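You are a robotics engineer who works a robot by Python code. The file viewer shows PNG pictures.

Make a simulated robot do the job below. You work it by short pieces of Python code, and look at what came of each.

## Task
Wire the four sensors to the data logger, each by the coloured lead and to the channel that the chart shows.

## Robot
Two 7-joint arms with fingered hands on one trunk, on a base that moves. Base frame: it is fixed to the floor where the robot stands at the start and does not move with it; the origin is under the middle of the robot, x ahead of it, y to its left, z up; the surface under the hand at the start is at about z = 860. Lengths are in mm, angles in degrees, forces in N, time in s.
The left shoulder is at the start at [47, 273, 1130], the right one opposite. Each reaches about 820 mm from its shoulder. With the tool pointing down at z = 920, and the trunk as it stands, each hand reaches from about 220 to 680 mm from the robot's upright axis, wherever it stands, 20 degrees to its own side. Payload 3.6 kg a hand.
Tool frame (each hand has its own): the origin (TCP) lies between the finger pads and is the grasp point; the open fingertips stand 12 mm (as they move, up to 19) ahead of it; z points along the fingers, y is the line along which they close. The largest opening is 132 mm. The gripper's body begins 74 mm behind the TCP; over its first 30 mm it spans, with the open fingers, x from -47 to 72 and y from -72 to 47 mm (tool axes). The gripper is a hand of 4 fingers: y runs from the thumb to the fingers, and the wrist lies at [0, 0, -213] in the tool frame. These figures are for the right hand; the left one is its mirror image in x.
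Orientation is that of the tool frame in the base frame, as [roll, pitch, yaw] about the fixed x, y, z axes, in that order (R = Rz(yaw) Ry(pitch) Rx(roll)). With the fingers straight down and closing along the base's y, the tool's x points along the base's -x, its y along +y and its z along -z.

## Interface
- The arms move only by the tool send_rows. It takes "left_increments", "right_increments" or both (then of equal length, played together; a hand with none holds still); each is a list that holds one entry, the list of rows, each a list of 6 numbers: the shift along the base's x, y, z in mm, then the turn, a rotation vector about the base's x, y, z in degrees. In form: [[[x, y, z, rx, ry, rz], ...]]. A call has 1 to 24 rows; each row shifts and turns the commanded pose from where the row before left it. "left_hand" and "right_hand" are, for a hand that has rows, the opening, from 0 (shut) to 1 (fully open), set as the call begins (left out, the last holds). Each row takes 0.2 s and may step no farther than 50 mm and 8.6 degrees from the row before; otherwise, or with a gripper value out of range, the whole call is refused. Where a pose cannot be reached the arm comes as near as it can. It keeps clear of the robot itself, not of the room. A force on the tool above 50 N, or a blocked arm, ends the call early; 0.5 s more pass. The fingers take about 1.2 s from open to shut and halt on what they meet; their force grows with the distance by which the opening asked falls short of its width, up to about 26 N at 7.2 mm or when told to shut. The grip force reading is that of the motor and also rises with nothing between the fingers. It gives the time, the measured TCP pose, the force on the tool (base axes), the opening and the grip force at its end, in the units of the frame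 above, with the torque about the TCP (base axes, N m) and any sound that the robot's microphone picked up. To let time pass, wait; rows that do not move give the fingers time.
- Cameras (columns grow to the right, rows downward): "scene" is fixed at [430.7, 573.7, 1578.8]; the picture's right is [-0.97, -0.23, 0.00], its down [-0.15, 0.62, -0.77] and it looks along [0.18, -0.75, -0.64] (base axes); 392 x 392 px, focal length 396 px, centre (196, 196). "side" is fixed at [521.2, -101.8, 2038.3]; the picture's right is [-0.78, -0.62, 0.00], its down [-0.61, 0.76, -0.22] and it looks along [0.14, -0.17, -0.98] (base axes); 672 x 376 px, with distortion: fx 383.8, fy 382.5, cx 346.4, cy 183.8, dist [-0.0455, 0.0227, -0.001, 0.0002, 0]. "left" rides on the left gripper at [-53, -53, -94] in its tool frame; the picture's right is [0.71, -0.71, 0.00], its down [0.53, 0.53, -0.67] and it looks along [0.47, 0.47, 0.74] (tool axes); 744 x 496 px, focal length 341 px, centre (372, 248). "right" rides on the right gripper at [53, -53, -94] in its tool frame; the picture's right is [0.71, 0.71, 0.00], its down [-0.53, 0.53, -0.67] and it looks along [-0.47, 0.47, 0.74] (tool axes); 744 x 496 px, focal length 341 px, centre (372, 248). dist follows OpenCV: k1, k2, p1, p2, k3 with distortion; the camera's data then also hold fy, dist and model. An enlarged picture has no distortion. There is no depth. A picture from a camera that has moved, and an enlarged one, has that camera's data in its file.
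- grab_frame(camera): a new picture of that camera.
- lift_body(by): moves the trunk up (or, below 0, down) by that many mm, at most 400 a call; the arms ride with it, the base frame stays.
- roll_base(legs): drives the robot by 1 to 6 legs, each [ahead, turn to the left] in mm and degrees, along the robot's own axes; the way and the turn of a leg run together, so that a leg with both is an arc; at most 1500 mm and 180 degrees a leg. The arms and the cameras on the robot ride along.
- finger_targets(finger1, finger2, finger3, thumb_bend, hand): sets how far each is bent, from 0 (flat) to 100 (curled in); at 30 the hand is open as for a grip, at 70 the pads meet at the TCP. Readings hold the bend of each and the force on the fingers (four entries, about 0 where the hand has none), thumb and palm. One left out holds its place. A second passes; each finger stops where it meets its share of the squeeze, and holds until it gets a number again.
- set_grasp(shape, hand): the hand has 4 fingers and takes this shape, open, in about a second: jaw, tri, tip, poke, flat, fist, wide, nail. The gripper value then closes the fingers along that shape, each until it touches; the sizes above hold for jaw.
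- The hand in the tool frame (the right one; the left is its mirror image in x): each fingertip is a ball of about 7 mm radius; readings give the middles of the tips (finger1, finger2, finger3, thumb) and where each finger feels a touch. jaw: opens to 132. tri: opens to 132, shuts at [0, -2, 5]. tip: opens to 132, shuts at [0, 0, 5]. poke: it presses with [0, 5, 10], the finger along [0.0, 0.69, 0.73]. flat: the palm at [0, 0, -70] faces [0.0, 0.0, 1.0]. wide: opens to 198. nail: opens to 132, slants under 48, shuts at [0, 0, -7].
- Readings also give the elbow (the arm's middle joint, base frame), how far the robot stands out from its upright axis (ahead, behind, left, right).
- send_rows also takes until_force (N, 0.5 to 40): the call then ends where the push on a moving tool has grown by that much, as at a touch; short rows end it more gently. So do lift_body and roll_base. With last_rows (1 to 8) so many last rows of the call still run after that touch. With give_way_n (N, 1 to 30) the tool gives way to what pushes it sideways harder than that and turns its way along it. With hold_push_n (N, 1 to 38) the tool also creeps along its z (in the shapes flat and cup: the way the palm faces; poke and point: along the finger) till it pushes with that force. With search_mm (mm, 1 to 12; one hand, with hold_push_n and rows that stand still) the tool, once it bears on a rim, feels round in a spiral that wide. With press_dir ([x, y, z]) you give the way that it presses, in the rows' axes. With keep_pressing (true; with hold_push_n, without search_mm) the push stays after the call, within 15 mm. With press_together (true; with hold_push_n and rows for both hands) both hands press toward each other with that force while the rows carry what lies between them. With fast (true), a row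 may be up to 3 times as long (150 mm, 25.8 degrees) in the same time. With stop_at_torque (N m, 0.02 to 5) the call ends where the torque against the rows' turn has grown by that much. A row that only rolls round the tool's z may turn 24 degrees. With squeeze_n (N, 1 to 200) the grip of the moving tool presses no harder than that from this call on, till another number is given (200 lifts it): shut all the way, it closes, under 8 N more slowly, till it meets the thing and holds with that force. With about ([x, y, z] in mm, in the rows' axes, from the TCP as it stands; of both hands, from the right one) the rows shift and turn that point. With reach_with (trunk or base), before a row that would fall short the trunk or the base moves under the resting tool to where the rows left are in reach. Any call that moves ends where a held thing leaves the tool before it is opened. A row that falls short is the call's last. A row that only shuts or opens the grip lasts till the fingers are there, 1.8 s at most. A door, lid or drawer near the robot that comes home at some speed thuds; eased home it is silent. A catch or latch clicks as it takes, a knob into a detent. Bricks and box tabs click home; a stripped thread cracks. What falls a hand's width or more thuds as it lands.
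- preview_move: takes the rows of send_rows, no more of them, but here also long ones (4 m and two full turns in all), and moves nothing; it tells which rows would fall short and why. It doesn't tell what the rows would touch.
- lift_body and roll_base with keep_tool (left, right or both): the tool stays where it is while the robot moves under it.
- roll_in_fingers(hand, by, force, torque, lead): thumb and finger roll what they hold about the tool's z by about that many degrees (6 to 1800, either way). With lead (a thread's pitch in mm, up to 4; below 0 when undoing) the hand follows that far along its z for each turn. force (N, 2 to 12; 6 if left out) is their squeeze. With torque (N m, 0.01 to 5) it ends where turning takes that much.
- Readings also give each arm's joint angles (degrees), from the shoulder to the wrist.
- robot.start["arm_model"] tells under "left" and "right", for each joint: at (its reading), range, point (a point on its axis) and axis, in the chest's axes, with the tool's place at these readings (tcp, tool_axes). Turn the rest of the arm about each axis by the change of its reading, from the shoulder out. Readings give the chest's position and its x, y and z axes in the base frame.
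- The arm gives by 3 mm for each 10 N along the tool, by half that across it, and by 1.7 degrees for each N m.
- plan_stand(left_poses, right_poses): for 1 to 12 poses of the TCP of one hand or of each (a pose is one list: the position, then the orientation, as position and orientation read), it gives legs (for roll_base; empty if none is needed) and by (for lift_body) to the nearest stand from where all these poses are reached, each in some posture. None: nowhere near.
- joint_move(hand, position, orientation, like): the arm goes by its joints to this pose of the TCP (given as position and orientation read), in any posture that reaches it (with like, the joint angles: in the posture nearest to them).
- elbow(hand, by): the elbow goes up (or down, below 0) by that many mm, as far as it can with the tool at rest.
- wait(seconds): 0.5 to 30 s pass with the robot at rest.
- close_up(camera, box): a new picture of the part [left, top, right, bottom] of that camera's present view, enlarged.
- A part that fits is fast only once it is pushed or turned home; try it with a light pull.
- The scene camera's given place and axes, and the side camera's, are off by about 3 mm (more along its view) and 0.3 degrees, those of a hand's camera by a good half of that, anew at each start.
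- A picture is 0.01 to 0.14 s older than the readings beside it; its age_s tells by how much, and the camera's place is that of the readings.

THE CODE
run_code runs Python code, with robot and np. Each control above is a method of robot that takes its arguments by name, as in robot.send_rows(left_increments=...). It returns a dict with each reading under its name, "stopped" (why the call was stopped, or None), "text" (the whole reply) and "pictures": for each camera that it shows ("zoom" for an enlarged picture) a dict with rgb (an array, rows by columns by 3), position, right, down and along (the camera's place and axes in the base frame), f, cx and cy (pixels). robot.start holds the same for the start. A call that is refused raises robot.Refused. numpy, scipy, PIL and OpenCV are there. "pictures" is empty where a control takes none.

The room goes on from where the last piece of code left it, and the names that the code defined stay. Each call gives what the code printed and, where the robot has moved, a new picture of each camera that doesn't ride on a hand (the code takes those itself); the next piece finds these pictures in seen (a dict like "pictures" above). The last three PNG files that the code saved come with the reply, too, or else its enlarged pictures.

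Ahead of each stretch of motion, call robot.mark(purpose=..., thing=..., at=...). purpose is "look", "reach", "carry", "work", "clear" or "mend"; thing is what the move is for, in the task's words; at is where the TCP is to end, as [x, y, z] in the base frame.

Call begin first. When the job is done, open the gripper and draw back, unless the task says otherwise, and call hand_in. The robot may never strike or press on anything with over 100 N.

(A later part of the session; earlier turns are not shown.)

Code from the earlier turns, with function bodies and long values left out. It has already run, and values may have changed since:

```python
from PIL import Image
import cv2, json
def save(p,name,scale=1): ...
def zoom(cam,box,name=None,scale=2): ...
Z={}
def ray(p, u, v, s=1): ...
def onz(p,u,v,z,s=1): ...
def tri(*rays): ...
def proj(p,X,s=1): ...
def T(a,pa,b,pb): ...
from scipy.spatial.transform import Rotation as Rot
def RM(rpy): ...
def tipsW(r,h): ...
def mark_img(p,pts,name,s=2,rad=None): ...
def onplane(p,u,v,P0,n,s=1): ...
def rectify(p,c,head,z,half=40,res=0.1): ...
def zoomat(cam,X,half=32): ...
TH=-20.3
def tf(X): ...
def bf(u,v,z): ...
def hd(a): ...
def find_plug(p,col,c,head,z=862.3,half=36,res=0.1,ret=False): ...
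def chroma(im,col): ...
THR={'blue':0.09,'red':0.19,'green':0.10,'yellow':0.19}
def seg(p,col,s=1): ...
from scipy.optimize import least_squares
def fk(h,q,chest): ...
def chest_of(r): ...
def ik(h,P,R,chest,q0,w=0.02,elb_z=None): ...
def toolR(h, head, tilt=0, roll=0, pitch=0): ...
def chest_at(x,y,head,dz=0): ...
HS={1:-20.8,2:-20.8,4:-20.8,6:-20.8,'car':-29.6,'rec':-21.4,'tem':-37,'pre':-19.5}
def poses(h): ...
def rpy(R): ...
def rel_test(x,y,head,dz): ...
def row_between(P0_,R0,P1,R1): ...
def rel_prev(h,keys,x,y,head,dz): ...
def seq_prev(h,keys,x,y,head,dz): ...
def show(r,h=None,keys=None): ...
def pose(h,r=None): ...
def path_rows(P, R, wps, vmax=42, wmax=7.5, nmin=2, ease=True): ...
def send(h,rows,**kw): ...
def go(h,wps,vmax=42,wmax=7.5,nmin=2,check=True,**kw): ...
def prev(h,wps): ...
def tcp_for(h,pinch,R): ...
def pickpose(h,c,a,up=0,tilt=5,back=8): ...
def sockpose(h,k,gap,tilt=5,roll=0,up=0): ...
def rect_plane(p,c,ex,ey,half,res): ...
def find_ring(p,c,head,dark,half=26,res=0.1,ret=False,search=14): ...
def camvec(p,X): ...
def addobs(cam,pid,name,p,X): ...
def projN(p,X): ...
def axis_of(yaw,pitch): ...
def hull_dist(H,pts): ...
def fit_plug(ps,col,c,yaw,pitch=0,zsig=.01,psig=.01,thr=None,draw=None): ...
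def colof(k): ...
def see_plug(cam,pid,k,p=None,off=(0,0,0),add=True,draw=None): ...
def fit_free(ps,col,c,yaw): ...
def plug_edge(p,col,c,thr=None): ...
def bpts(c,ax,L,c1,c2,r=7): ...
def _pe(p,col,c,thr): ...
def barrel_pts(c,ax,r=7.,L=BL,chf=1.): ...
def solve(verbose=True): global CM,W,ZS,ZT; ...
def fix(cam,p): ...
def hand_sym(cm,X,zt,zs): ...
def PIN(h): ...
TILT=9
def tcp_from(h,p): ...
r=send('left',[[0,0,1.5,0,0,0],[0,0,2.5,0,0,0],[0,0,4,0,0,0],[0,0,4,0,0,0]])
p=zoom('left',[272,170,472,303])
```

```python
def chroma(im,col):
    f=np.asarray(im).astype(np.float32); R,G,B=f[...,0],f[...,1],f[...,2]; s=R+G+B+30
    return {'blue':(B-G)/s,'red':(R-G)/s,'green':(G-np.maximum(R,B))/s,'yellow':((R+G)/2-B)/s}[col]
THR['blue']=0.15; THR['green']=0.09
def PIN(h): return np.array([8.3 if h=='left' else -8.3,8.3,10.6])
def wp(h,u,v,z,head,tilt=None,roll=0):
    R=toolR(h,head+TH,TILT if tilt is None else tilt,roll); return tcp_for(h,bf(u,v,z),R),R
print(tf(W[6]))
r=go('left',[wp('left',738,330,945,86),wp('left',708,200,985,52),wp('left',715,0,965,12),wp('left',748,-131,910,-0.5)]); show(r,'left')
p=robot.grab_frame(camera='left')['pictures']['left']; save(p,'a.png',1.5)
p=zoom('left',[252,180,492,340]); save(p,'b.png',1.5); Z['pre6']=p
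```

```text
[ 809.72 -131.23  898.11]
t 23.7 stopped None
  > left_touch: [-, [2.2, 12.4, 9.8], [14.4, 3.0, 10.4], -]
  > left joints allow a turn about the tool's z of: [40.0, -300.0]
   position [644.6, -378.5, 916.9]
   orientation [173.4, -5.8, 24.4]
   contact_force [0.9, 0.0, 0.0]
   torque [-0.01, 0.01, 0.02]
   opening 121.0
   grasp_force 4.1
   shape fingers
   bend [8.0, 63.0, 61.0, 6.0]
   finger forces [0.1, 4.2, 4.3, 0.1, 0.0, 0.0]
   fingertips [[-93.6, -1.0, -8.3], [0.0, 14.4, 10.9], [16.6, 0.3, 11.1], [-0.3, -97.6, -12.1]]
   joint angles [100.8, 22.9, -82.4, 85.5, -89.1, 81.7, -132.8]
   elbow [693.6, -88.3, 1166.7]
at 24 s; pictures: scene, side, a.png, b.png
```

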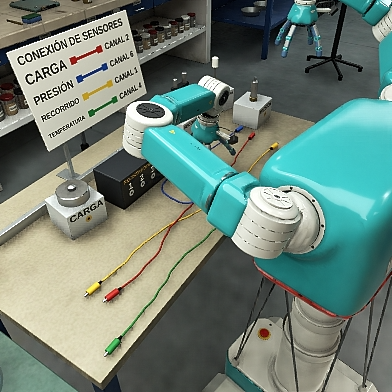

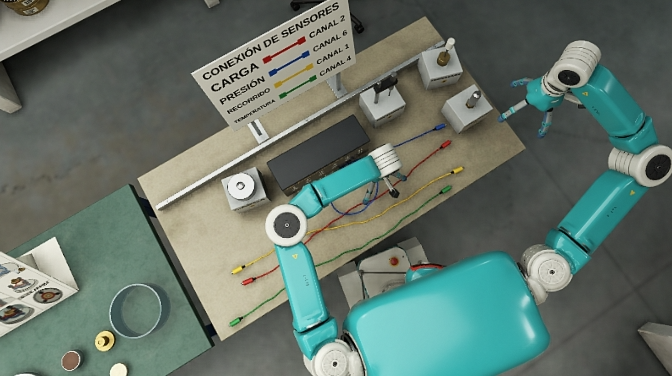

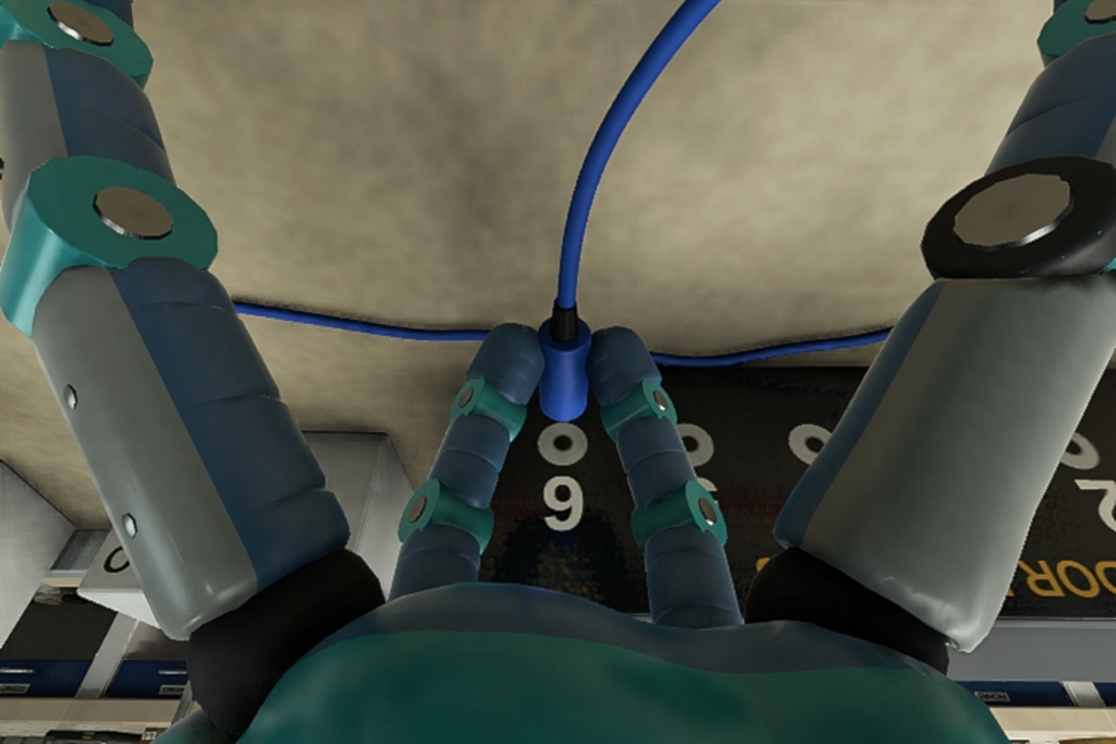

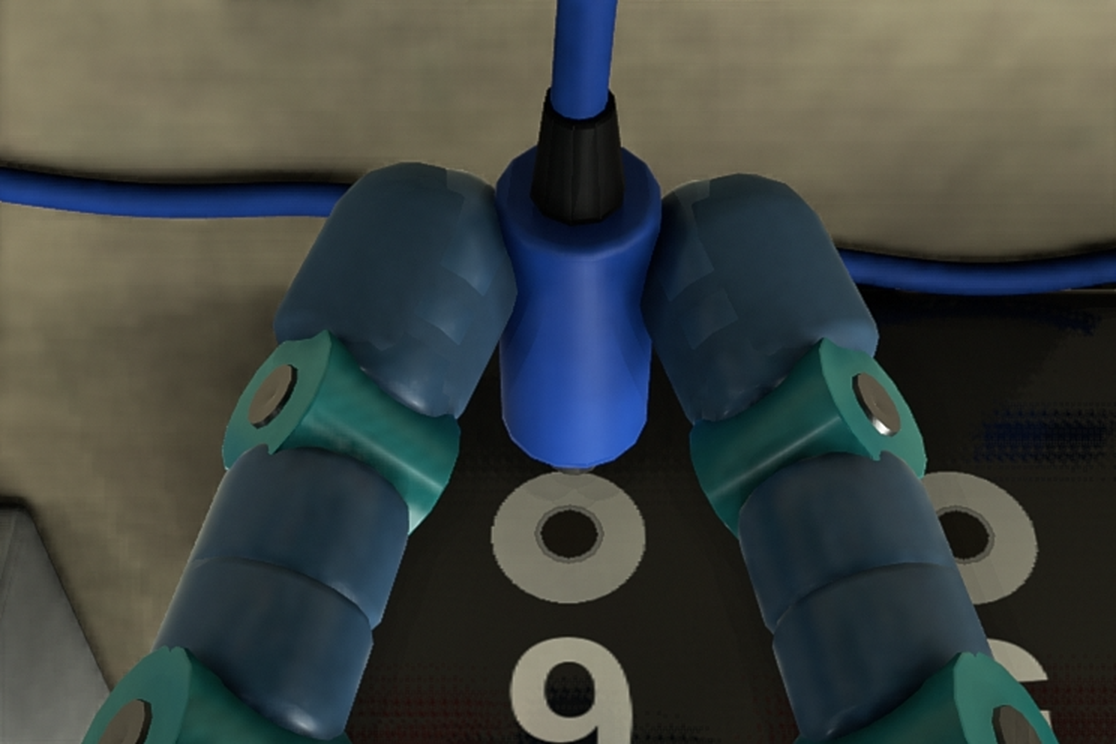

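```python
def ring3d(p,c,head,dark,draw=None):
    c=np.array(c,float)
    for it in range(3):
        o,im=find_ring(p,c,head,dark,half=20,ret=True,search=6)
        c=p['position']+(o[0]-p['position'])*9.0/o[1]
    if draw: Image.fromarray(im).save(draw)
    return c,o[2]
p=zoomat('left',W[6],42); o=find_ring(p,W[6],-20.8,True,half=20,search=6); print('ring raw',o[0]-W[6],o[1:]); addobs('left','L5',6,p,o[0])
solve()
pf=fix('left',p); c6,e=ring3d(pf,W[6],-20.8,True,'c.png'); print('ring by size',c6,c6-W[6],e)
def inhand(h,col,p=None,guess=None,draw='a.png',zs=(.01,)):
    P,R=tcp_from(h,robot.grab_frame(camera=h)['pictures'][h]) if p is None else tcp_from(h,p)
    Ft=np.array([1 if h=='left' else -1,1,0])/np.sqrt(2); f=R@Ft; 
    ax=f*np.cos(np.radians(TILT))+R[:,2]*np.sin(np.radians(TILT))
    c=P+R@PIN(h)+ax*9
    if p is None: p=zoomat(h,c,60)
    return fix(h,p),c,np.degrees(np.arctan2(ax[1],ax[0])),np.degrees(np.arcsin(ax[2])),P,R
pf,c,yaw,pit,P,R=inhand('left','blue'); print(c,yaw,pit)
for dz in(-2,0,2):
    o=fit_plug([pf],'blue',c+[0,0,dz],yaw,pit,zsig=.01,psig=10,draw='a.png' if dz==0 else None); print(dz,o)
save(zoom('side',[330,100,490,230]),'b.png',1.5)
```

```text
ring raw [ 0.43  1.13 -0.11] (np.float64(9.074117562954319), 0.025644802115511567)
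scene [ 0.22  1.38 -2.02  0.06 -0.23  0.13] +- [1.08 1.61 1.61 0.07 0.07 0.07]
side [-0.98 -0.05 -1.92 -0.07 -0.2  -0.07] +- [2.07 2.2  1.81 0.1  0.1  0.08]
left [-1.08  0.05  0.09 -0.11 -0.06 -0.21] +- [0.77 1.11 1.28 0.14 0.13 0.15]
right [-1.76  0.02  0.46  0.02 -0.04 -0.09] +- [1.25 1.16 1.24 0.1  0.12 0.09]
table 858.08 +- 1.41 sockets 898.0
1 [ 795.72 -188.67  898.  ] +- [0.6  0.63 1.45]
2 [ 779.42 -231.89  898.05] +- [0.6  0.64 1.45]
3 [ 763.16 -275.05  897.97] +- [0.6  0.65 1.45]
4 [ 746.89 -317.98  898.01] +- [0.6  0.66 1.44]
5 [ 730.6  -361.19  897.98] +- [0.62 0.67 1.44]
6 [ 714.34 -404.19  898.06] +- [0.64 0.72 1.44]
car [864.34 -67.57 898.02] +- [0.68 0.68 1.45]
rec [ 714.08 -555.58  897.97] +- [0.8  0.85 1.44]
tem [ 651.08 -765.57  897.99] +- [1.   1.1  1.45]
pre [ 490.61 -712.    898.  ] +- [0.88 1.   1.43]
yellowL [777.73 106.82 865.1 ] +- [0.6  0.69 1.42]
redL [730.37 112.16 865.05] +- [0.57 0.7  1.42]
greenL [682.97 223.86 865.09] +- [0.62 0.79 1.42]
blueR [ 620.91 -631.26  865.11] +- [0.83 0.92 1.43]
redR [ 521.04 -605.91  865.07] +- [0.77 0.88 1.42]
yellowR [ 442.01 -559.66  865.07] +- [0.74 0.85 1.41]
greenR [ 434.11 -484.78  865.08] +- [0.71 0.81 1.43]
blueL [835.12  88.37 865.09] +- [0.64 0.72 1.42]
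worst [(0.6, 'L2', 'blueL'), (0.7, 'L1', '3'), (0.8, 'scene', 'yellowL'), (0.8, 'side', 'yellowL'), (1.3, 'scene', 'yellowR')]
ring by size [ 713.08 -403.65  899.  ] [-1.26  0.54  0.94] 0.048758549988555444
[ 665.52 -385.59  908.67] -21.015752538135555 0.24749502875214904
-2 {'c': array([ 665.81, -385.55,  906.67]), 'yaw': np.float64(-14.507457258289502), 'pitch': np.float64(-33.21403389932276), 'grow': np.float64(6.101351876791279), 'res': 0.435106102840606}
0 {'c': array([ 663.67, -384.54,  908.67]), 'yaw': np.float64(-14.025033945728625), 'pitch': np.float64(-32.41945850990255), 'grow': np.float64(5.734672253065773), 'res': 0.44910443177290693}
2 {'c': array([ 662.29, -382.65,  910.67]), 'yaw': np.float64(-13.25568644507286), 'pitch': np.float64(-22.403036962383577), 'grow': np.float64(3.6056201660872804), 'res': 0.40208301839105776}
at 24 s; pictures: c.png, a.png, b.png
```

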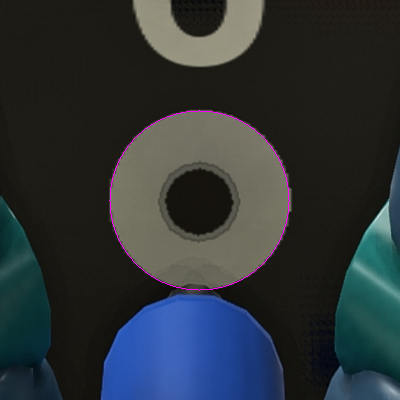

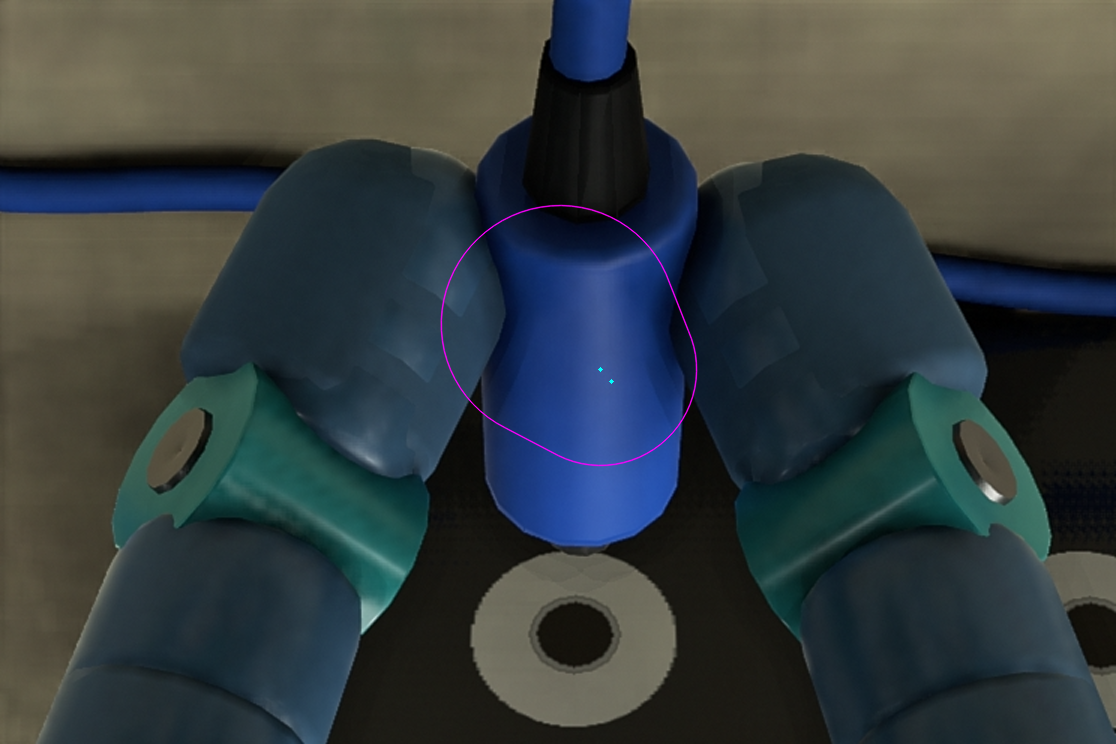

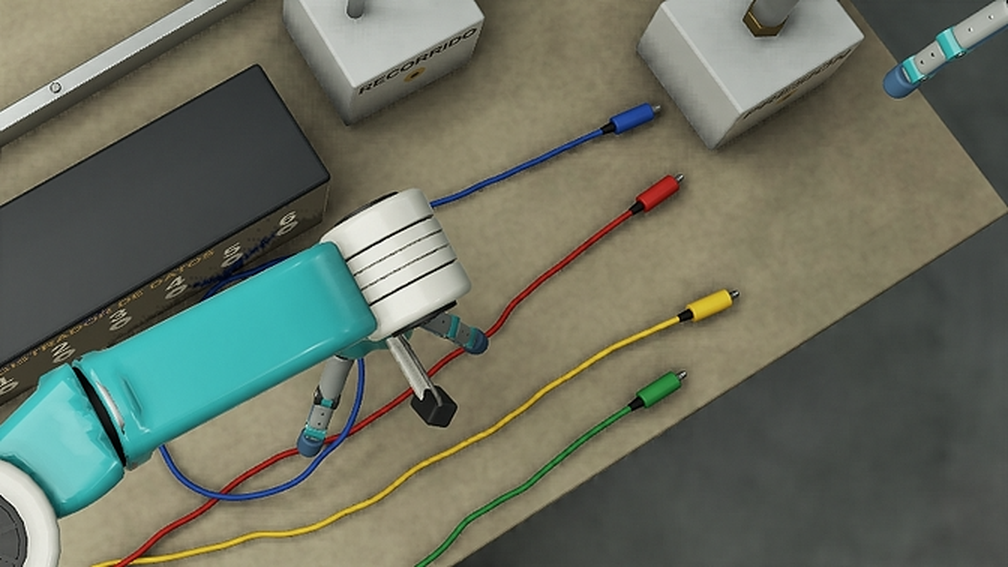

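```python
g=chroma(pf['rgb'],'blue'); im=np.clip(g/0.45*255,0,255).astype(np.uint8)
im=cv2.applyColorMap(im,cv2.COLORMAP_JET)[...,::-1]
Image.fromarray(im).resize((1116,744)).save('a.png')
for uv in[(390,230),(335,100),(390,350),(330,330),(250,170),(300,200),(520,200),(400,60)]: print(uv,pf['rgb'][uv[1],uv[0]],round(float(g[uv[1],uv[0]]),2))
```

```text
(390, 230) [ 51  77 141] 0.21
(335, 100) [14 24 41] 0.16
(390, 350) [ 52  91 178] 0.25
(330, 330) [37 52 92] 0.19
(250, 170) [29 44 54] 0.06
(300, 200) [ 62  87 107] 0.07
(520, 200) [27 41 50] 0.06
(400, 60) [11 11 10] -0.02
at 24 s; pictures: a.png
```

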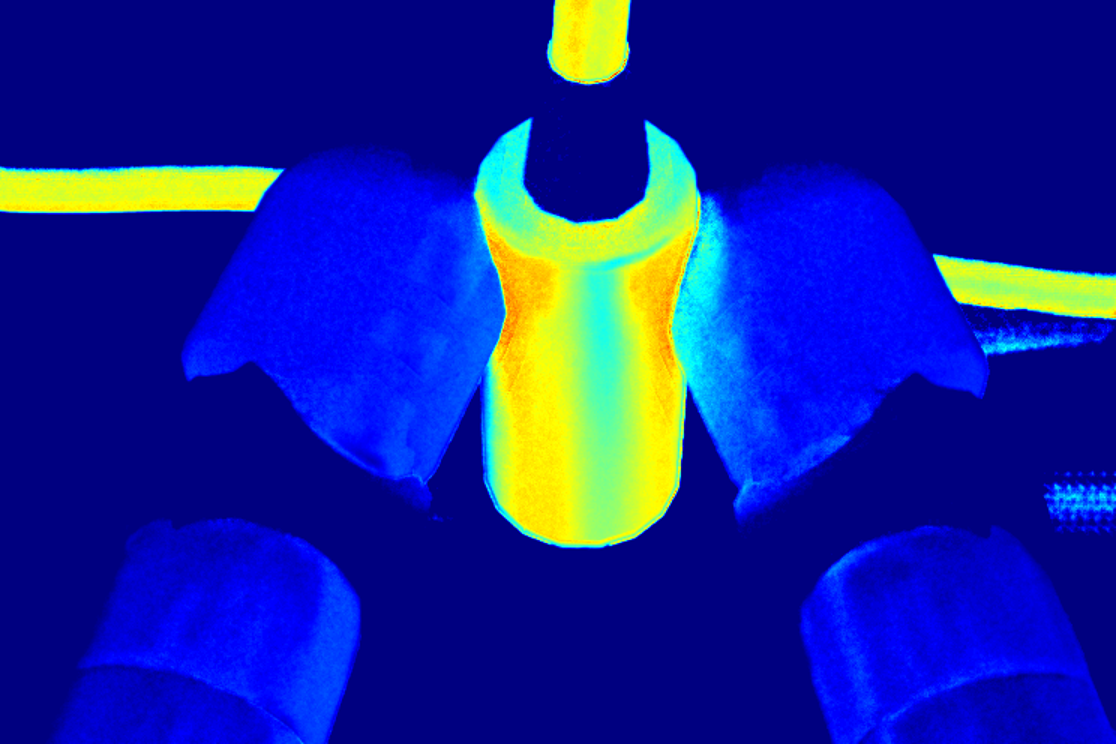

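```python
from scipy.spatial import ConvexHull
from scipy.ndimage import map_coordinates, gaussian_filter1d
SH=dict(N=12,L=31.3,c1=1.0,c2=.6,r=7.0)
def poly_pts(t,sh):
    ax=axis_of(t[3],t[4]); e1=np.cross(ax,[0,0,1.]); e1/=np.linalg.norm(e1); e2=np.cross(ax,e1)
    a=np.radians(t[5]+np.arange(sh['N'])*360/sh['N']); circ=np.cos(a)[:,None]*e1+np.sin(a)[:,None]*e2; L,r=sh['L'],sh['r']
    return np.vstack([t[:3]+ax*s+circ*rr for s,rr in[(-L/2,r-sh['c1']),(-L/2+sh['c1'],r),(L/2-sh['c2'],r),(L/2,r-sh['c2'])]])
def edge_pts(p,col,t,sh,rng):
    H=projN(p,poly_pts(t,sh)); H=H[ConvexHull(H).vertices]; ppm=p['f']/((t[:3]-p['position'])@p['along'])
    f=np.asarray(p['rgb']).astype(np.float32); g=chroma(p['rgb'],col); fb=chroma(p['rgb'],'blue'); cen=H.mean(0); ax=axis_of(t[3],t[4])
    rel=projN(p,np.array([t[:3]-ax*s for s in np.linspace(14,26,13)])); out=[]
    ss=np.arange(-rng-1.2,rng+1.2,.03)
    for a,b in zip(H,np.roll(H,-1,0)):
        L=np.linalg.norm(b-a); n=np.array([b[1]-a[1],a[0]-b[0]])/L
        if n@(a-cen)<0: n=-n
        k=int(L/(ppm*.35))
        for s in (np.arange(k)+.5)/max(k,1):
            q=a+(b-a)*s
            if np.linalg.norm(rel-q,axis=1).min()<4.9*ppm and (q-cen)@(rel[-1]-cen)>0: continue
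            X=q[None]+ss[:,None]*ppm*n; co=[X[:,1]-.5,X[:,0]-.5]
            pr=np.stack([map_coordinates(f[...,c_],co,order=1,mode='nearest') for c_ in range(3)],1)
            gg=gaussian_filter1d(map_coordinates(g,co,order=1,mode='nearest'),3); bb=gaussian_filter1d(map_coordinates(fb,co,order=1,mode='nearest'),3)
            d=np.linalg.norm(np.gradient(gaussian_filter1d(pr,2,axis=0),axis=0),axis=1)
            m=20; drop=np.zeros(len(ss)); drop[m:-m]=gg[:-2*m]-gg[2*m:]
            ok=(np.abs(ss)<=rng)&(drop>.6*drop.max())&(drop>.06)
            if not ok.any(): continue
            i=np.argmax(d*ok)
            if bb[i+25]>.025: continue      # a pad lies outside
            out.append(X[i])
    return np.array(out),ppm
def fit_poly(p,col,c,yaw,pitch,sh=None,zsig=20,psig=20,draw=None,free=False,rngs=(2.5,1.2,.6)):
    sh=dict(sh or SH); c=np.array(c,float); t=np.array([*c,yaw,pitch,0.]); 
    for it,rng in enumerate(rngs):
        e,ppm=edge_pts(p,col,t,sh,rng); best=None
        def f(x):
            s2=dict(sh,L=x[6],c1=x[7],c2=x[8]) if free else sh
            return np.concatenate([hull_dist(projN(p,poly_pts(x[:6],s2)),e)/ppm/.05,[(x[2]-c[2])/(zsig if it else min(zsig,.3)),(x[4]-pitch)/psig],(x[7:9]-.7)/.2])
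        for roll in (np.arange(0,360/sh['N'],6) if it else [0]):
            x0=np.array([*t[:5],roll]+([sh['L'],sh['c1'],sh['c2']] if free else []))
            s=least_squares(f,x0,loss='soft_l1',f_scale=2); s=least_squares(f,s.x,loss='cauchy',f_scale=1.5)
            if best is None or s.cost<best.cost: best=s
        t=best.x[:6]
        if free: sh.update(L=best.x[6],c1=best.x[7],c2=best.x[8])
    if draw:
        im=cv2.resize(np.asarray(p['rgb']).astype(np.uint8),None,fx=1.5,fy=1.5,interpolation=cv2.INTER_CUBIC); ax=axis_of(t[3],t[4])
        H=cv2.convexHull((projN(p,poly_pts(t,sh))*1.5*16).astype(np.int32)); cv2.polylines(im,[H],True,(255,0,255),1,cv2.LINE_AA,4)
        for u in e*1.5: cv2.circle(im,(int(u[0]),int(u[1])),1,(0,255,0),-1)
        for s_,rr in((22.6,2.5),(-25.6,2.9)):
            u=projN(p,t[:3]+ax*s_)*1.5; cv2.circle(im,(int(u[0]),int(u[1])),int(rr*1.5*p['f']/((t[:3]+ax*s_-p['position'])@p['along'])),(0,255,255),1)
        Image.fromarray(im).save(draw)
    return dict(c=t[:3],yaw=round(float(t[3]),2),pitch=round(float(t[4]),2),roll=round(float(t[5]),1),res=round(float(np.median(np.abs(best.fun[:len(e)]))*.05),3),n=len(e),cost=round(best.cost,1),**({k:round(float(sh[k]),2) for k in('L','c1','c2')} if free else {}))
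for N in(12,14,16):
    print(N,fit_poly(pf,'blue',c,yaw,pit,dict(SH,N=N),draw='a.png' if N==12 else None))
import glob,os
print(sorted(glob.glob('*.png'))[-30:])
```

```text
12 {'c': array([ 662.92, -384.07,  908.57]), 'yaw': -20.95, 'pitch': -1.59, 'roll': 15.9, 'res': 0.038, 'n': 103, 'cost': np.float64(65.6)}
14 {'c': array([ 663.5 , -384.27,  908.04]), 'yaw': -20.98, 'pitch': -1.15, 'roll': 14.4, 'res': 0.025, 'n': 102, 'cost': np.float64(51.2)}
16 {'c': array([ 664.05, -384.47,  907.52]), 'yaw': -20.98, 'pitch': -0.65, 'roll': -9.2, 'res': 0.025, 'n': 102, 'cost': np.float64(29.4)}
['a.png', 'b.png', 'c.png']
at 24 s; pictures: a.png
```

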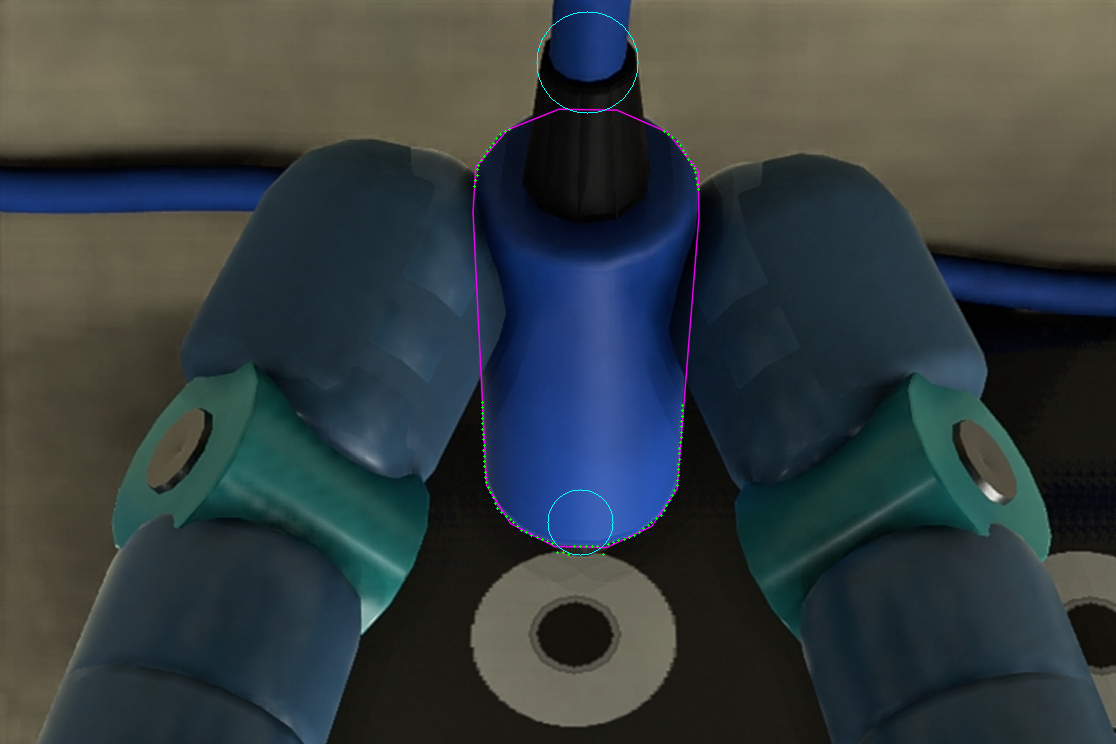

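```python
SH['N']=16; PINL=25.1
EXTRA=[hand_sym,lambda cm,X,zt,zs:[(zt-860)/.7]]
solve(False); print(CM['left'],ZT,ZS,W[6])
def measure(h,col,k,draw='a.png',prevfit=None,ring=True):
    pf,c,yaw,pit,P,R=inhand(h,col)
    if prevfit is not None:
        c=P+R@prevfit[0]; ax=R@prevfit[1]; yaw=np.degrees(np.arctan2(ax[1],ax[0])); pit=np.degrees(np.arcsin(ax[2]))
    else: c=c-hd(yaw)*1.5
    o=fit_poly(pf,col,c,yaw,pit,draw=draw); ax=axis_of(o['yaw'],o['pitch']); tip=o['c']+ax*PINL
    o.update(ax=ax,tip=tip,P=P,R=R,inh=(R.T@(o['c']-P),R.T@ax))
    print('plug',{a:o[a] for a in('c','yaw','pitch','res','n')},'in tool',o['inh'][0],'tip',tip)
    if ring:
        p=zoomat(h,W[k],42); q=fix(h,p)
        rr=find_ring(q,W[k],HS[k],isinstance(k,int),half=20,search=6); s,e=ring3d(q,W[k],HS[k],isinstance(k,int),'c.png')
        o.update(s_size=s,s_plane=rr[0],rp=p)
        f,l=hd(HS[k]),hd(HS[k]+90)
        for n,x in(('by size',s),('on plane',rr[0])): print('socket',n,x,'ahead %.2f left %.2f up %.2f'%((x-tip)@f,(x-tip)@l,(x-tip)[2]))
        print('ring r',rr[1:])
    return o
m=measure('left','blue',6)
def aim(h,m,k,s,gap,dyaw=None,dpitch=None):
    # TCP pose that puts the pin tip 'gap' before the socket point s, along the socket's axis
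    dy=HS[k]-m['yaw'] if dyaw is None else dyaw; dp=-m['pitch'] if dpitch is None else dpitch
    D=Rot.from_rotvec([0,0,np.radians(dy)]).as_matrix()@Rot.from_rotvec(-hd(m['yaw']+90)*np.radians(dp)).as_matrix()
    return s-hd(HS[k])*gap+D@(m['P']-m['tip']),D@m['R']
def rel(h,m,wps,**kw):
    kk={a:kw.pop(a) for a in('vmax','wmax','nmin') if a in kw}
    rows=path_rows(m['P'],m['R'],wps,**kk); return send(h,rows,**kw)
s=(m['s_size']+m['s_plane'])/2
P1,R1=aim('left',m,6,s,12); P2,R2=aim('left',m,6,s,4)
r=rel('left',m,[(P1,R1),(P2,R2)],vmax=8); show(r,'left',['position','contact_force','finger forces'])
m=measure('left','blue',6,prevfit=m['inh'])
```

```text
[-0.96  1.01 -0.93 -0.13 -0.06 -0.2 ] 859.6149683824398 899.533544161937 [ 714.14 -404.01  899.59]
plug {'c': array([ 663.97, -384.31,  908.93]), 'yaw': -20.98, 'pitch': -0.61, 'res': 0.029, 'n': 103} in tool [13.74 12.83 11.45] tip [ 687.41 -393.3   908.66]
socket by size [ 713.   -403.48  900.44] ahead 27.54 left -0.43 up -8.23
socket on plane [ 714.17 -403.93  899.68] ahead 28.80 left -0.43 up -8.98
ring r (np.float64(9.073982606637514), 0.025825062796899445)
t 25.1 stopped None
  > left_touch: [-, [3.2, 12.0, 9.9], [14.1, 2.9, 11.5], -]
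  > left joints allow a turn about the tool's z of: [30.0, -310.0]
   position [665.2, -386.2, 910.3]
   contact_force [0.5, 0.3, 0.3]
   finger forces [0.0, 4.2, 4.2, 0.0, 0.0, 0.1]
plug {'c': array([ 685.32, -392.71,  902.75]), 'yaw': -20.68, 'pitch': -1.0, 'res': 0.027, 'n': 91} in tool [13.59 12.64 11.24] tip [ 708.8  -401.58  902.31]
socket by size [ 712.55 -402.96  901.37] ahead 4.00 left 0.04 up -0.94
socket on plane [ 714.3  -403.6   900.18] ahead 5.86 left 0.07 up -2.14
ring r (np.float64(9.118962615524568), 0.02913141797421126)
at 25 s; pictures: scene, side, a.png, c.png
```

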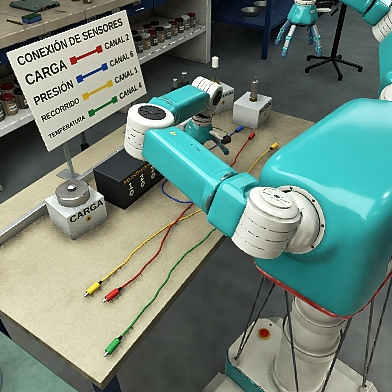

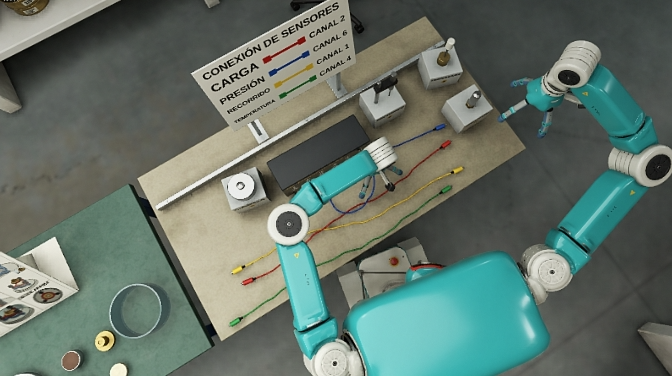

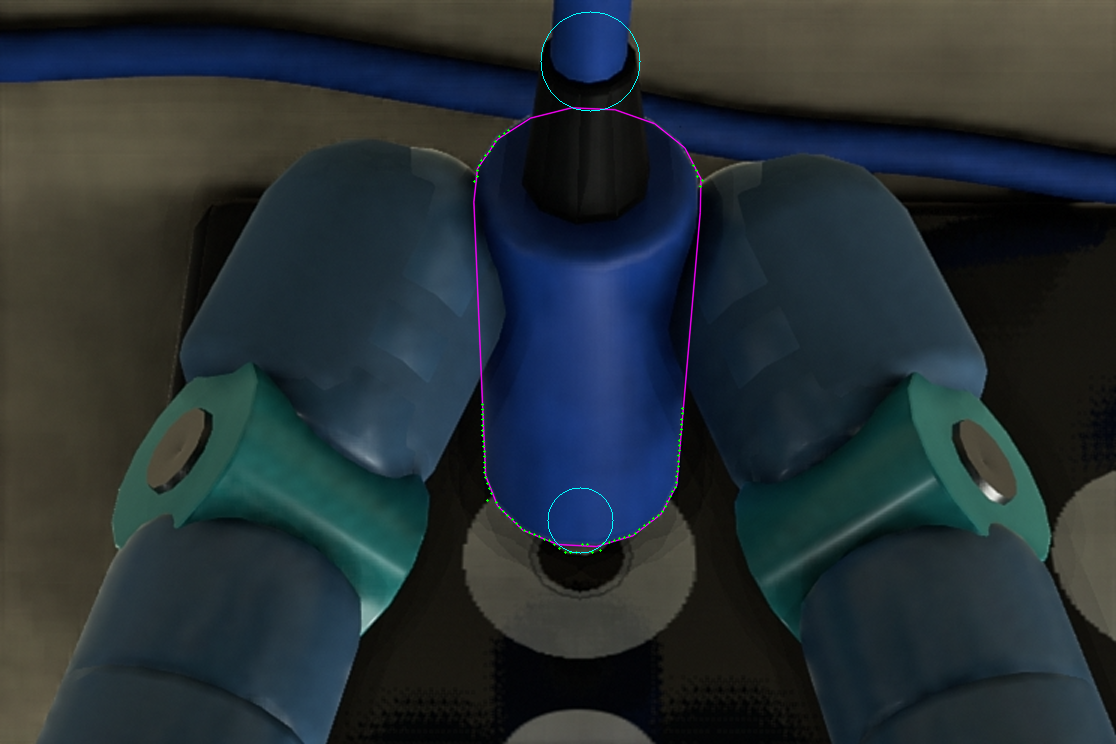

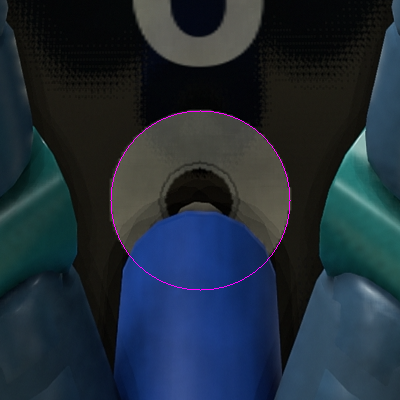

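```python
robot.mark(purpose='work',thing='blue plug into channel 6',at=[float(x) for x in m['P']+hd(-20.8)*15+[0,0,-1.5]])
def rowsof(vs): return [[float(x) for x in [*v,0,0,0]] for v in vs]
f=hd(-20.8)
r=send('left',rowsof([f*1.5+[0,0,-1.0],f*1.5+[0,0,-.5]]+[f*1.3]*11),until_force=6); show(r,'left')
print(np.array(r['left_contact_force'])@f)
m2=measure('left','blue',6,prevfit=m['inh'])
```

```text
t 28.0 stopped stopped in row 12 (left hand): the force on the tool changed by as much as was asked; the commanded pose now lies on the row's line, as far along as the tool got
  > left_touch: [-, [3.5, 12.4, 9.4], [12.9, 2.7, 11.4], -]
  > left joints allow a turn about the tool's z of: [30.0, -310.0]
  > stopped in row 12 (left hand): the force on the tool changed by as much as was asked; the commanded pose now lies on the row's line, as far along as the tool got
   position [674.8, -391.9, 908.7]
   orientation [173.2, -6.6, 24.8]
   contact_force [-2.2, 1.0, 0.2]
   torque [0.04, 0.05, -0.01]
   opening 121.0
   grasp_force 5.7
   shape fingers
   bend [8.0, 62.0, 61.0, 6.0]
   finger forces [0.1, 5.5, 5.7, 0.0, 0.0, 0.1]
   fingertips [[-93.6, -1.0, -8.3], [0.0, 16.0, 9.6], [16.6, -0.7, 11.0], [-0.3, -97.6, -12.1]]
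   joint angles [99.7, 21.3, -83.3, 77.7, -89.8, 80.9, -138.9]
   elbow [691.6, -92.8, 1155.1]
-2.4117234504793688
plug {'c': array([ 692.55, -396.78,  899.54]), 'yaw': -18.51, 'pitch': 0.09, 'res': 0.027, 'n': 99} in tool [12.5  11.97 11.32] tip [ 716.35 -404.74  899.58]
socket by size [ 711.77 -403.13  900.03] ahead -4.86 left -0.11 up 0.45
socket on plane [ 714.15 -403.99  898.29] ahead -2.32 left -0.07 up -1.29
ring r (np.float64(9.18042039316765), 0.03394271313173647)
at 28 s; pictures: scene, side, a.png, c.png
```

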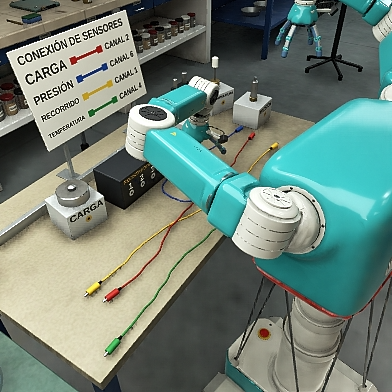

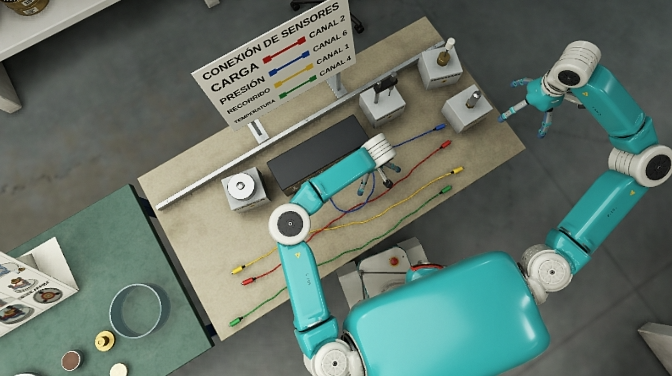

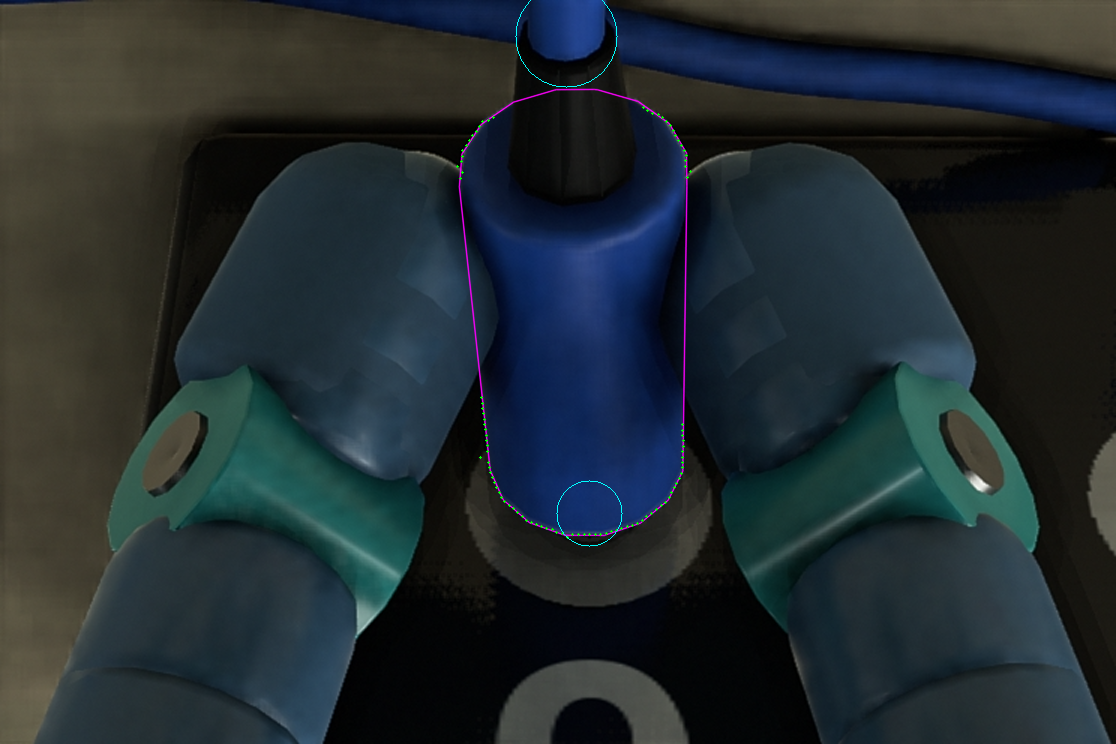

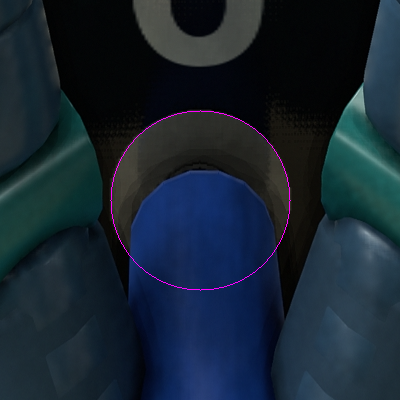

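```python
l=hd(-20.8+90)
r=send('left',rowsof([f*1.2+l*.5,f*1.2+l*.4]+[f*1.1]*9),until_force=13); show(r,'left')
print(np.array(r['left_contact_force'])@f)
m2=measure('left','blue',6,prevfit=m2['inh'])
```

```text
t 30.5 stopped None
  > left_touch: [-, [3.6, 12.9, 11.2], [12.2, 3.9, 11.2], -]
  > left joints allow a turn about the tool's z of: [30.0, -310.0]
   position [684.1, -394.5, 908.9]
   orientation [173.3, -6.5, 24.8]
   contact_force [-6.3, 3.2, 1.6]
   torque [0.02, 0.07, 0.01]
   opening 121.0
   grasp_force 7.2
   shape fingers
   bend [8.0, 63.0, 63.0, 6.0]
   finger forces [0.0, 6.3, 7.5, 0.0, 0.0, 0.0]
   fingertips [[-93.6, -1.0, -8.3], [-0.3, 15.5, 10.4], [15.1, -0.1, 10.0], [-0.3, -97.6, -12.1]]
   joint angles [99.6, 20.9, -83.1, 75.1, -89.4, 81.1, -141.2]
   elbow [688.3, -97.1, 1154.6]
-7.025744041000929
plug {'c': array([ 691.32, -397.22,  908.06]), 'yaw': -25.24, 'pitch': 49.68, 'res': 0.129, 'n': 62} in tool [5.34 7.08 3.82] tip [ 706.01 -404.15  927.2 ]
socket by size [ 719.77 -410.85  876.52] ahead 15.24 left -1.38 up -50.68
socket on plane [ 712.13 -409.32  895.23] ahead 7.55 left -2.66 up -31.97
ring r (np.float64(9.30528708706575), 0.9351405175746645)
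at 31 s; pictures: scene, side, a.png, c.png
```

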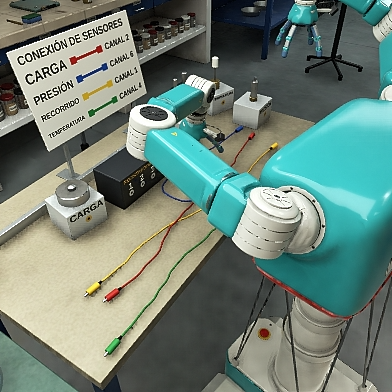

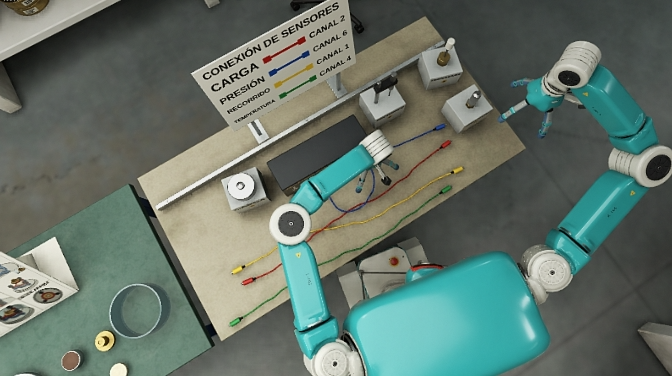

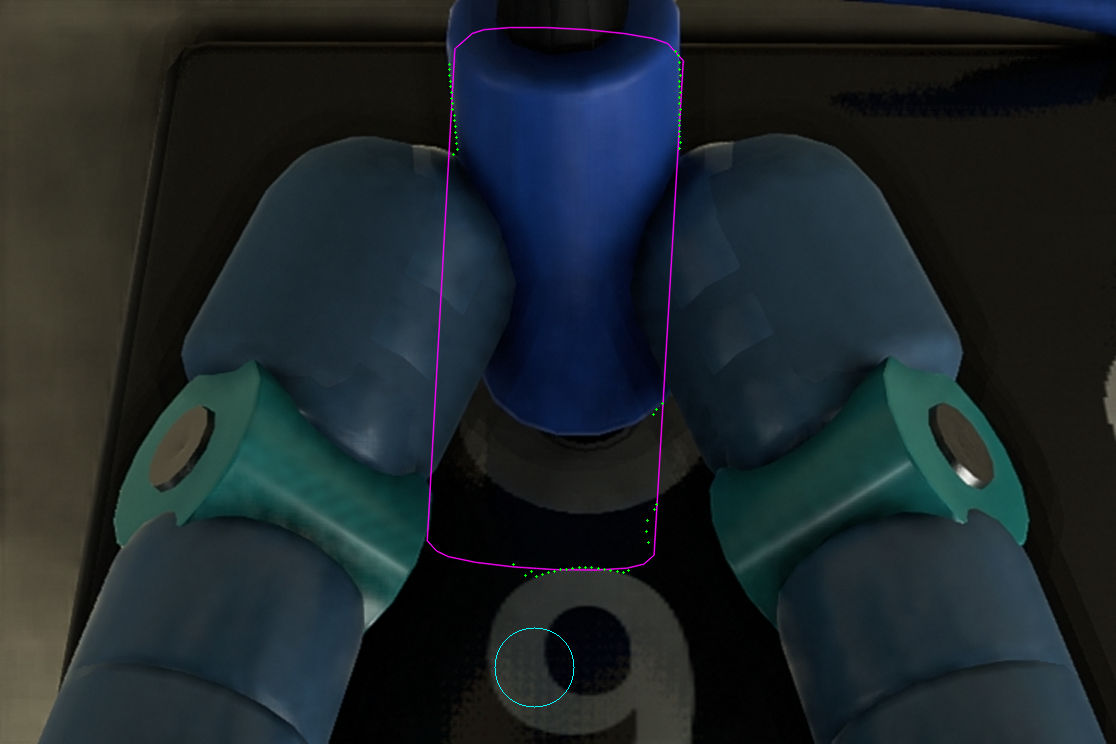

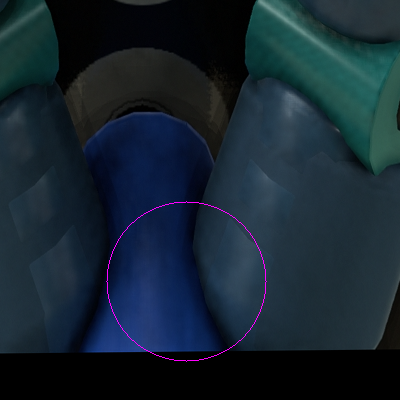

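```python
P,R=m2['P'],m2['R']
c=np.array([692.55,-396.78,899.54])
p=fix('left',zoomat('left',c,66)); o=fit_poly(p,'blue',c,-19,0,draw='a.png',psig=3); print(o); tip=o['c']+axis_of(o['yaw'],o['pitch'])*PINL; print(tip,(tip-W[6])@f,(tip-W[6])@l)
Z['stuck']=p
save(zoomat('side',W[6],32),'b.png',1.5); save(zoomat('scene',W[6],32),'c.png',2)
```

```text
{'c': array([ 693.41, -396.9 ,  898.58]), 'yaw': -18.1, 'pitch': 3.54, 'roll': 13.5, 'res': 0.009, 'n': 96, 'cost': np.float64(19.5)}
[ 717.23 -404.68  900.13] 3.1222637632315724 0.4675580166361244
at 31 s; pictures: a.png, b.png, c.png
```

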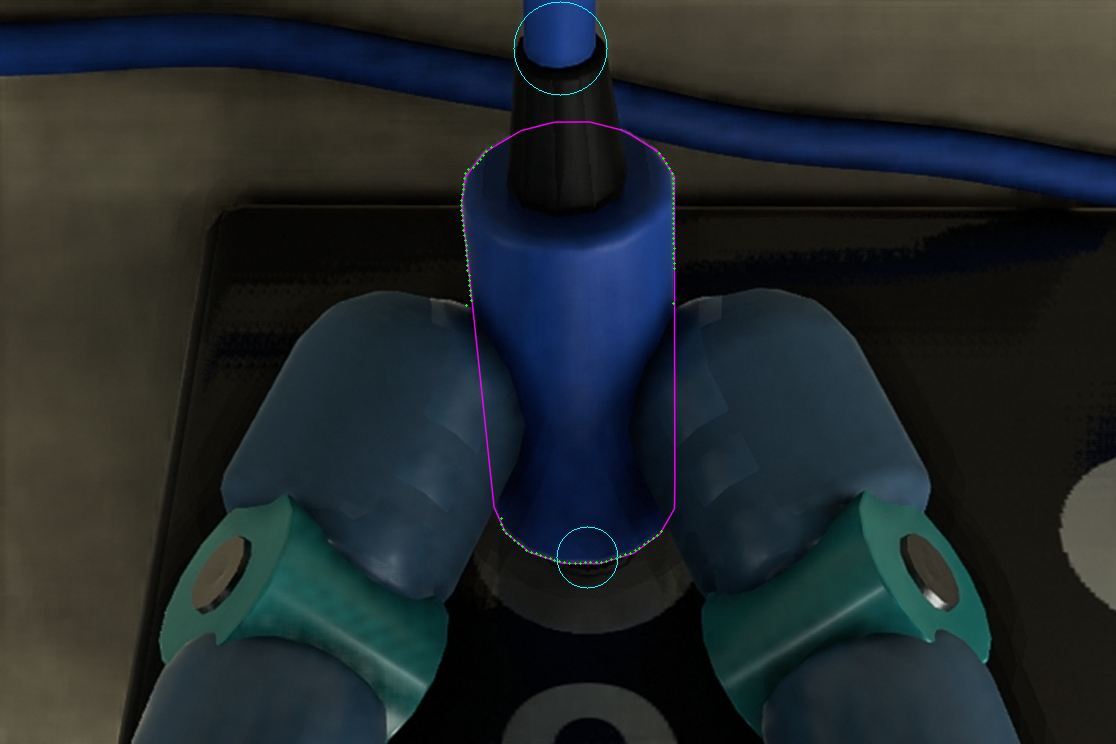

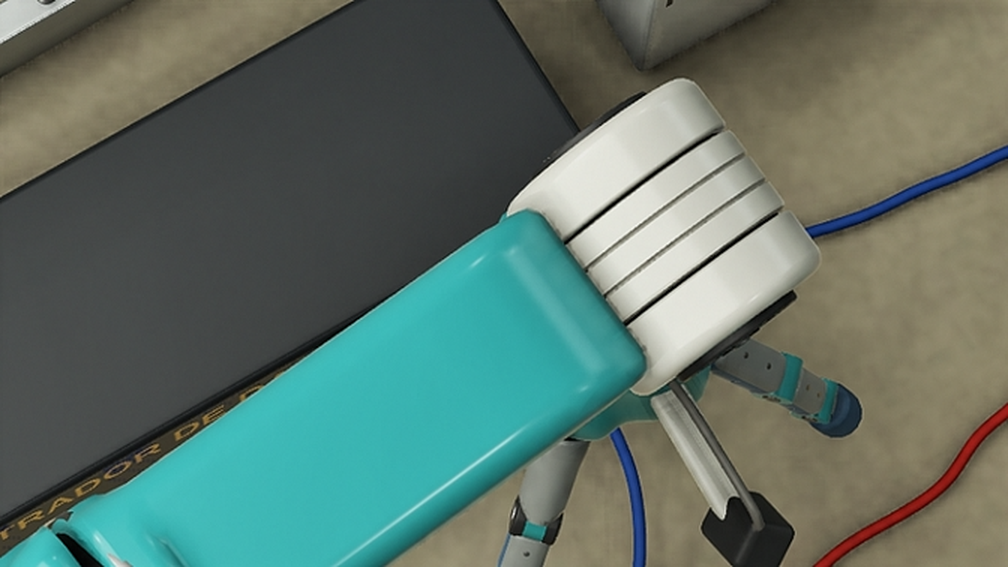

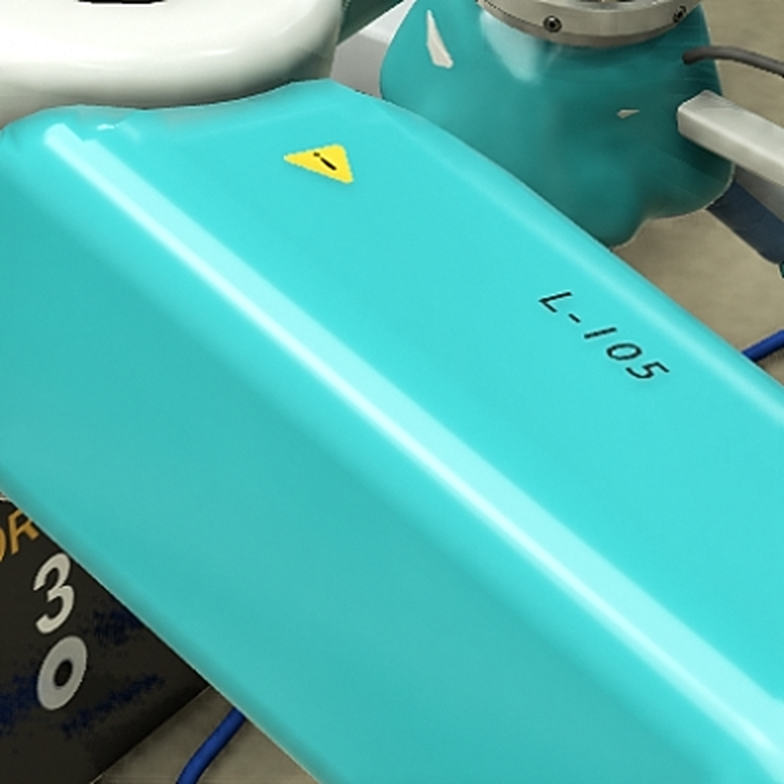

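```python
r=robot.finger_targets(finger2=92,finger3=92,hand='left'); show(r,'left')
p=fix('left',zoomat('left',c,66)); o=fit_poly(p,'blue',o['c'],o['yaw'],o['pitch'],draw='a.png',psig=3); print(o); tip=o['c']+axis_of(o['yaw'],o['pitch'])*PINL; print(tip,(tip-W[6])@f,(tip-W[6])@l)
p=zoom('left',[252,200,492,400]); save(p,'b.png',1.5); Z['kn']=p
```

```text
t 31.4 stopped None
  > left_mean force: [-5.49, 3.2, 1.0]
  > left_touch: [-, [3.4, 10.7, 9.4], [13.1, 3.5, 11.2], -]
  > right_mean force: [0.24, 0.1, -0.17]
   position [684.4, -394.7, 908.5]
   orientation [173.3, -6.5, 24.8]
   contact_force [-5.3, 3.6, 1.7]
   torque [0.04, 0.0, 0.05]
   opening 121.0
   grasp_force 8.5
   shape fingers
   bend [8.0, 63.0, 63.0, 6.0]
   finger forces [0.0, 8.2, 9.6, 0.1, 0.1, 0.0]
   fingertips [[-93.6, -1.0, -8.3], [0.1, 14.8, 9.2], [14.1, -0.1, 9.5], [-0.3, -97.6, -12.1]]
   joint angles [99.6, 20.9, -83.2, 75.0, -89.5, 81.0, -141.3]
   elbow [688.3, -97.1, 1154.6]
{'c': array([ 693.29, -396.83,  898.73]), 'yaw': -18.21, 'pitch': 3.36, 'roll': -9.3, 'res': 0.003, 'n': 97, 'cost': np.float64(19.3)}
[ 717.09 -404.66  900.2 ] 2.9907536092716467 0.4401790230170722
at 31 s; pictures: scene, side, a.png, b.png
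```

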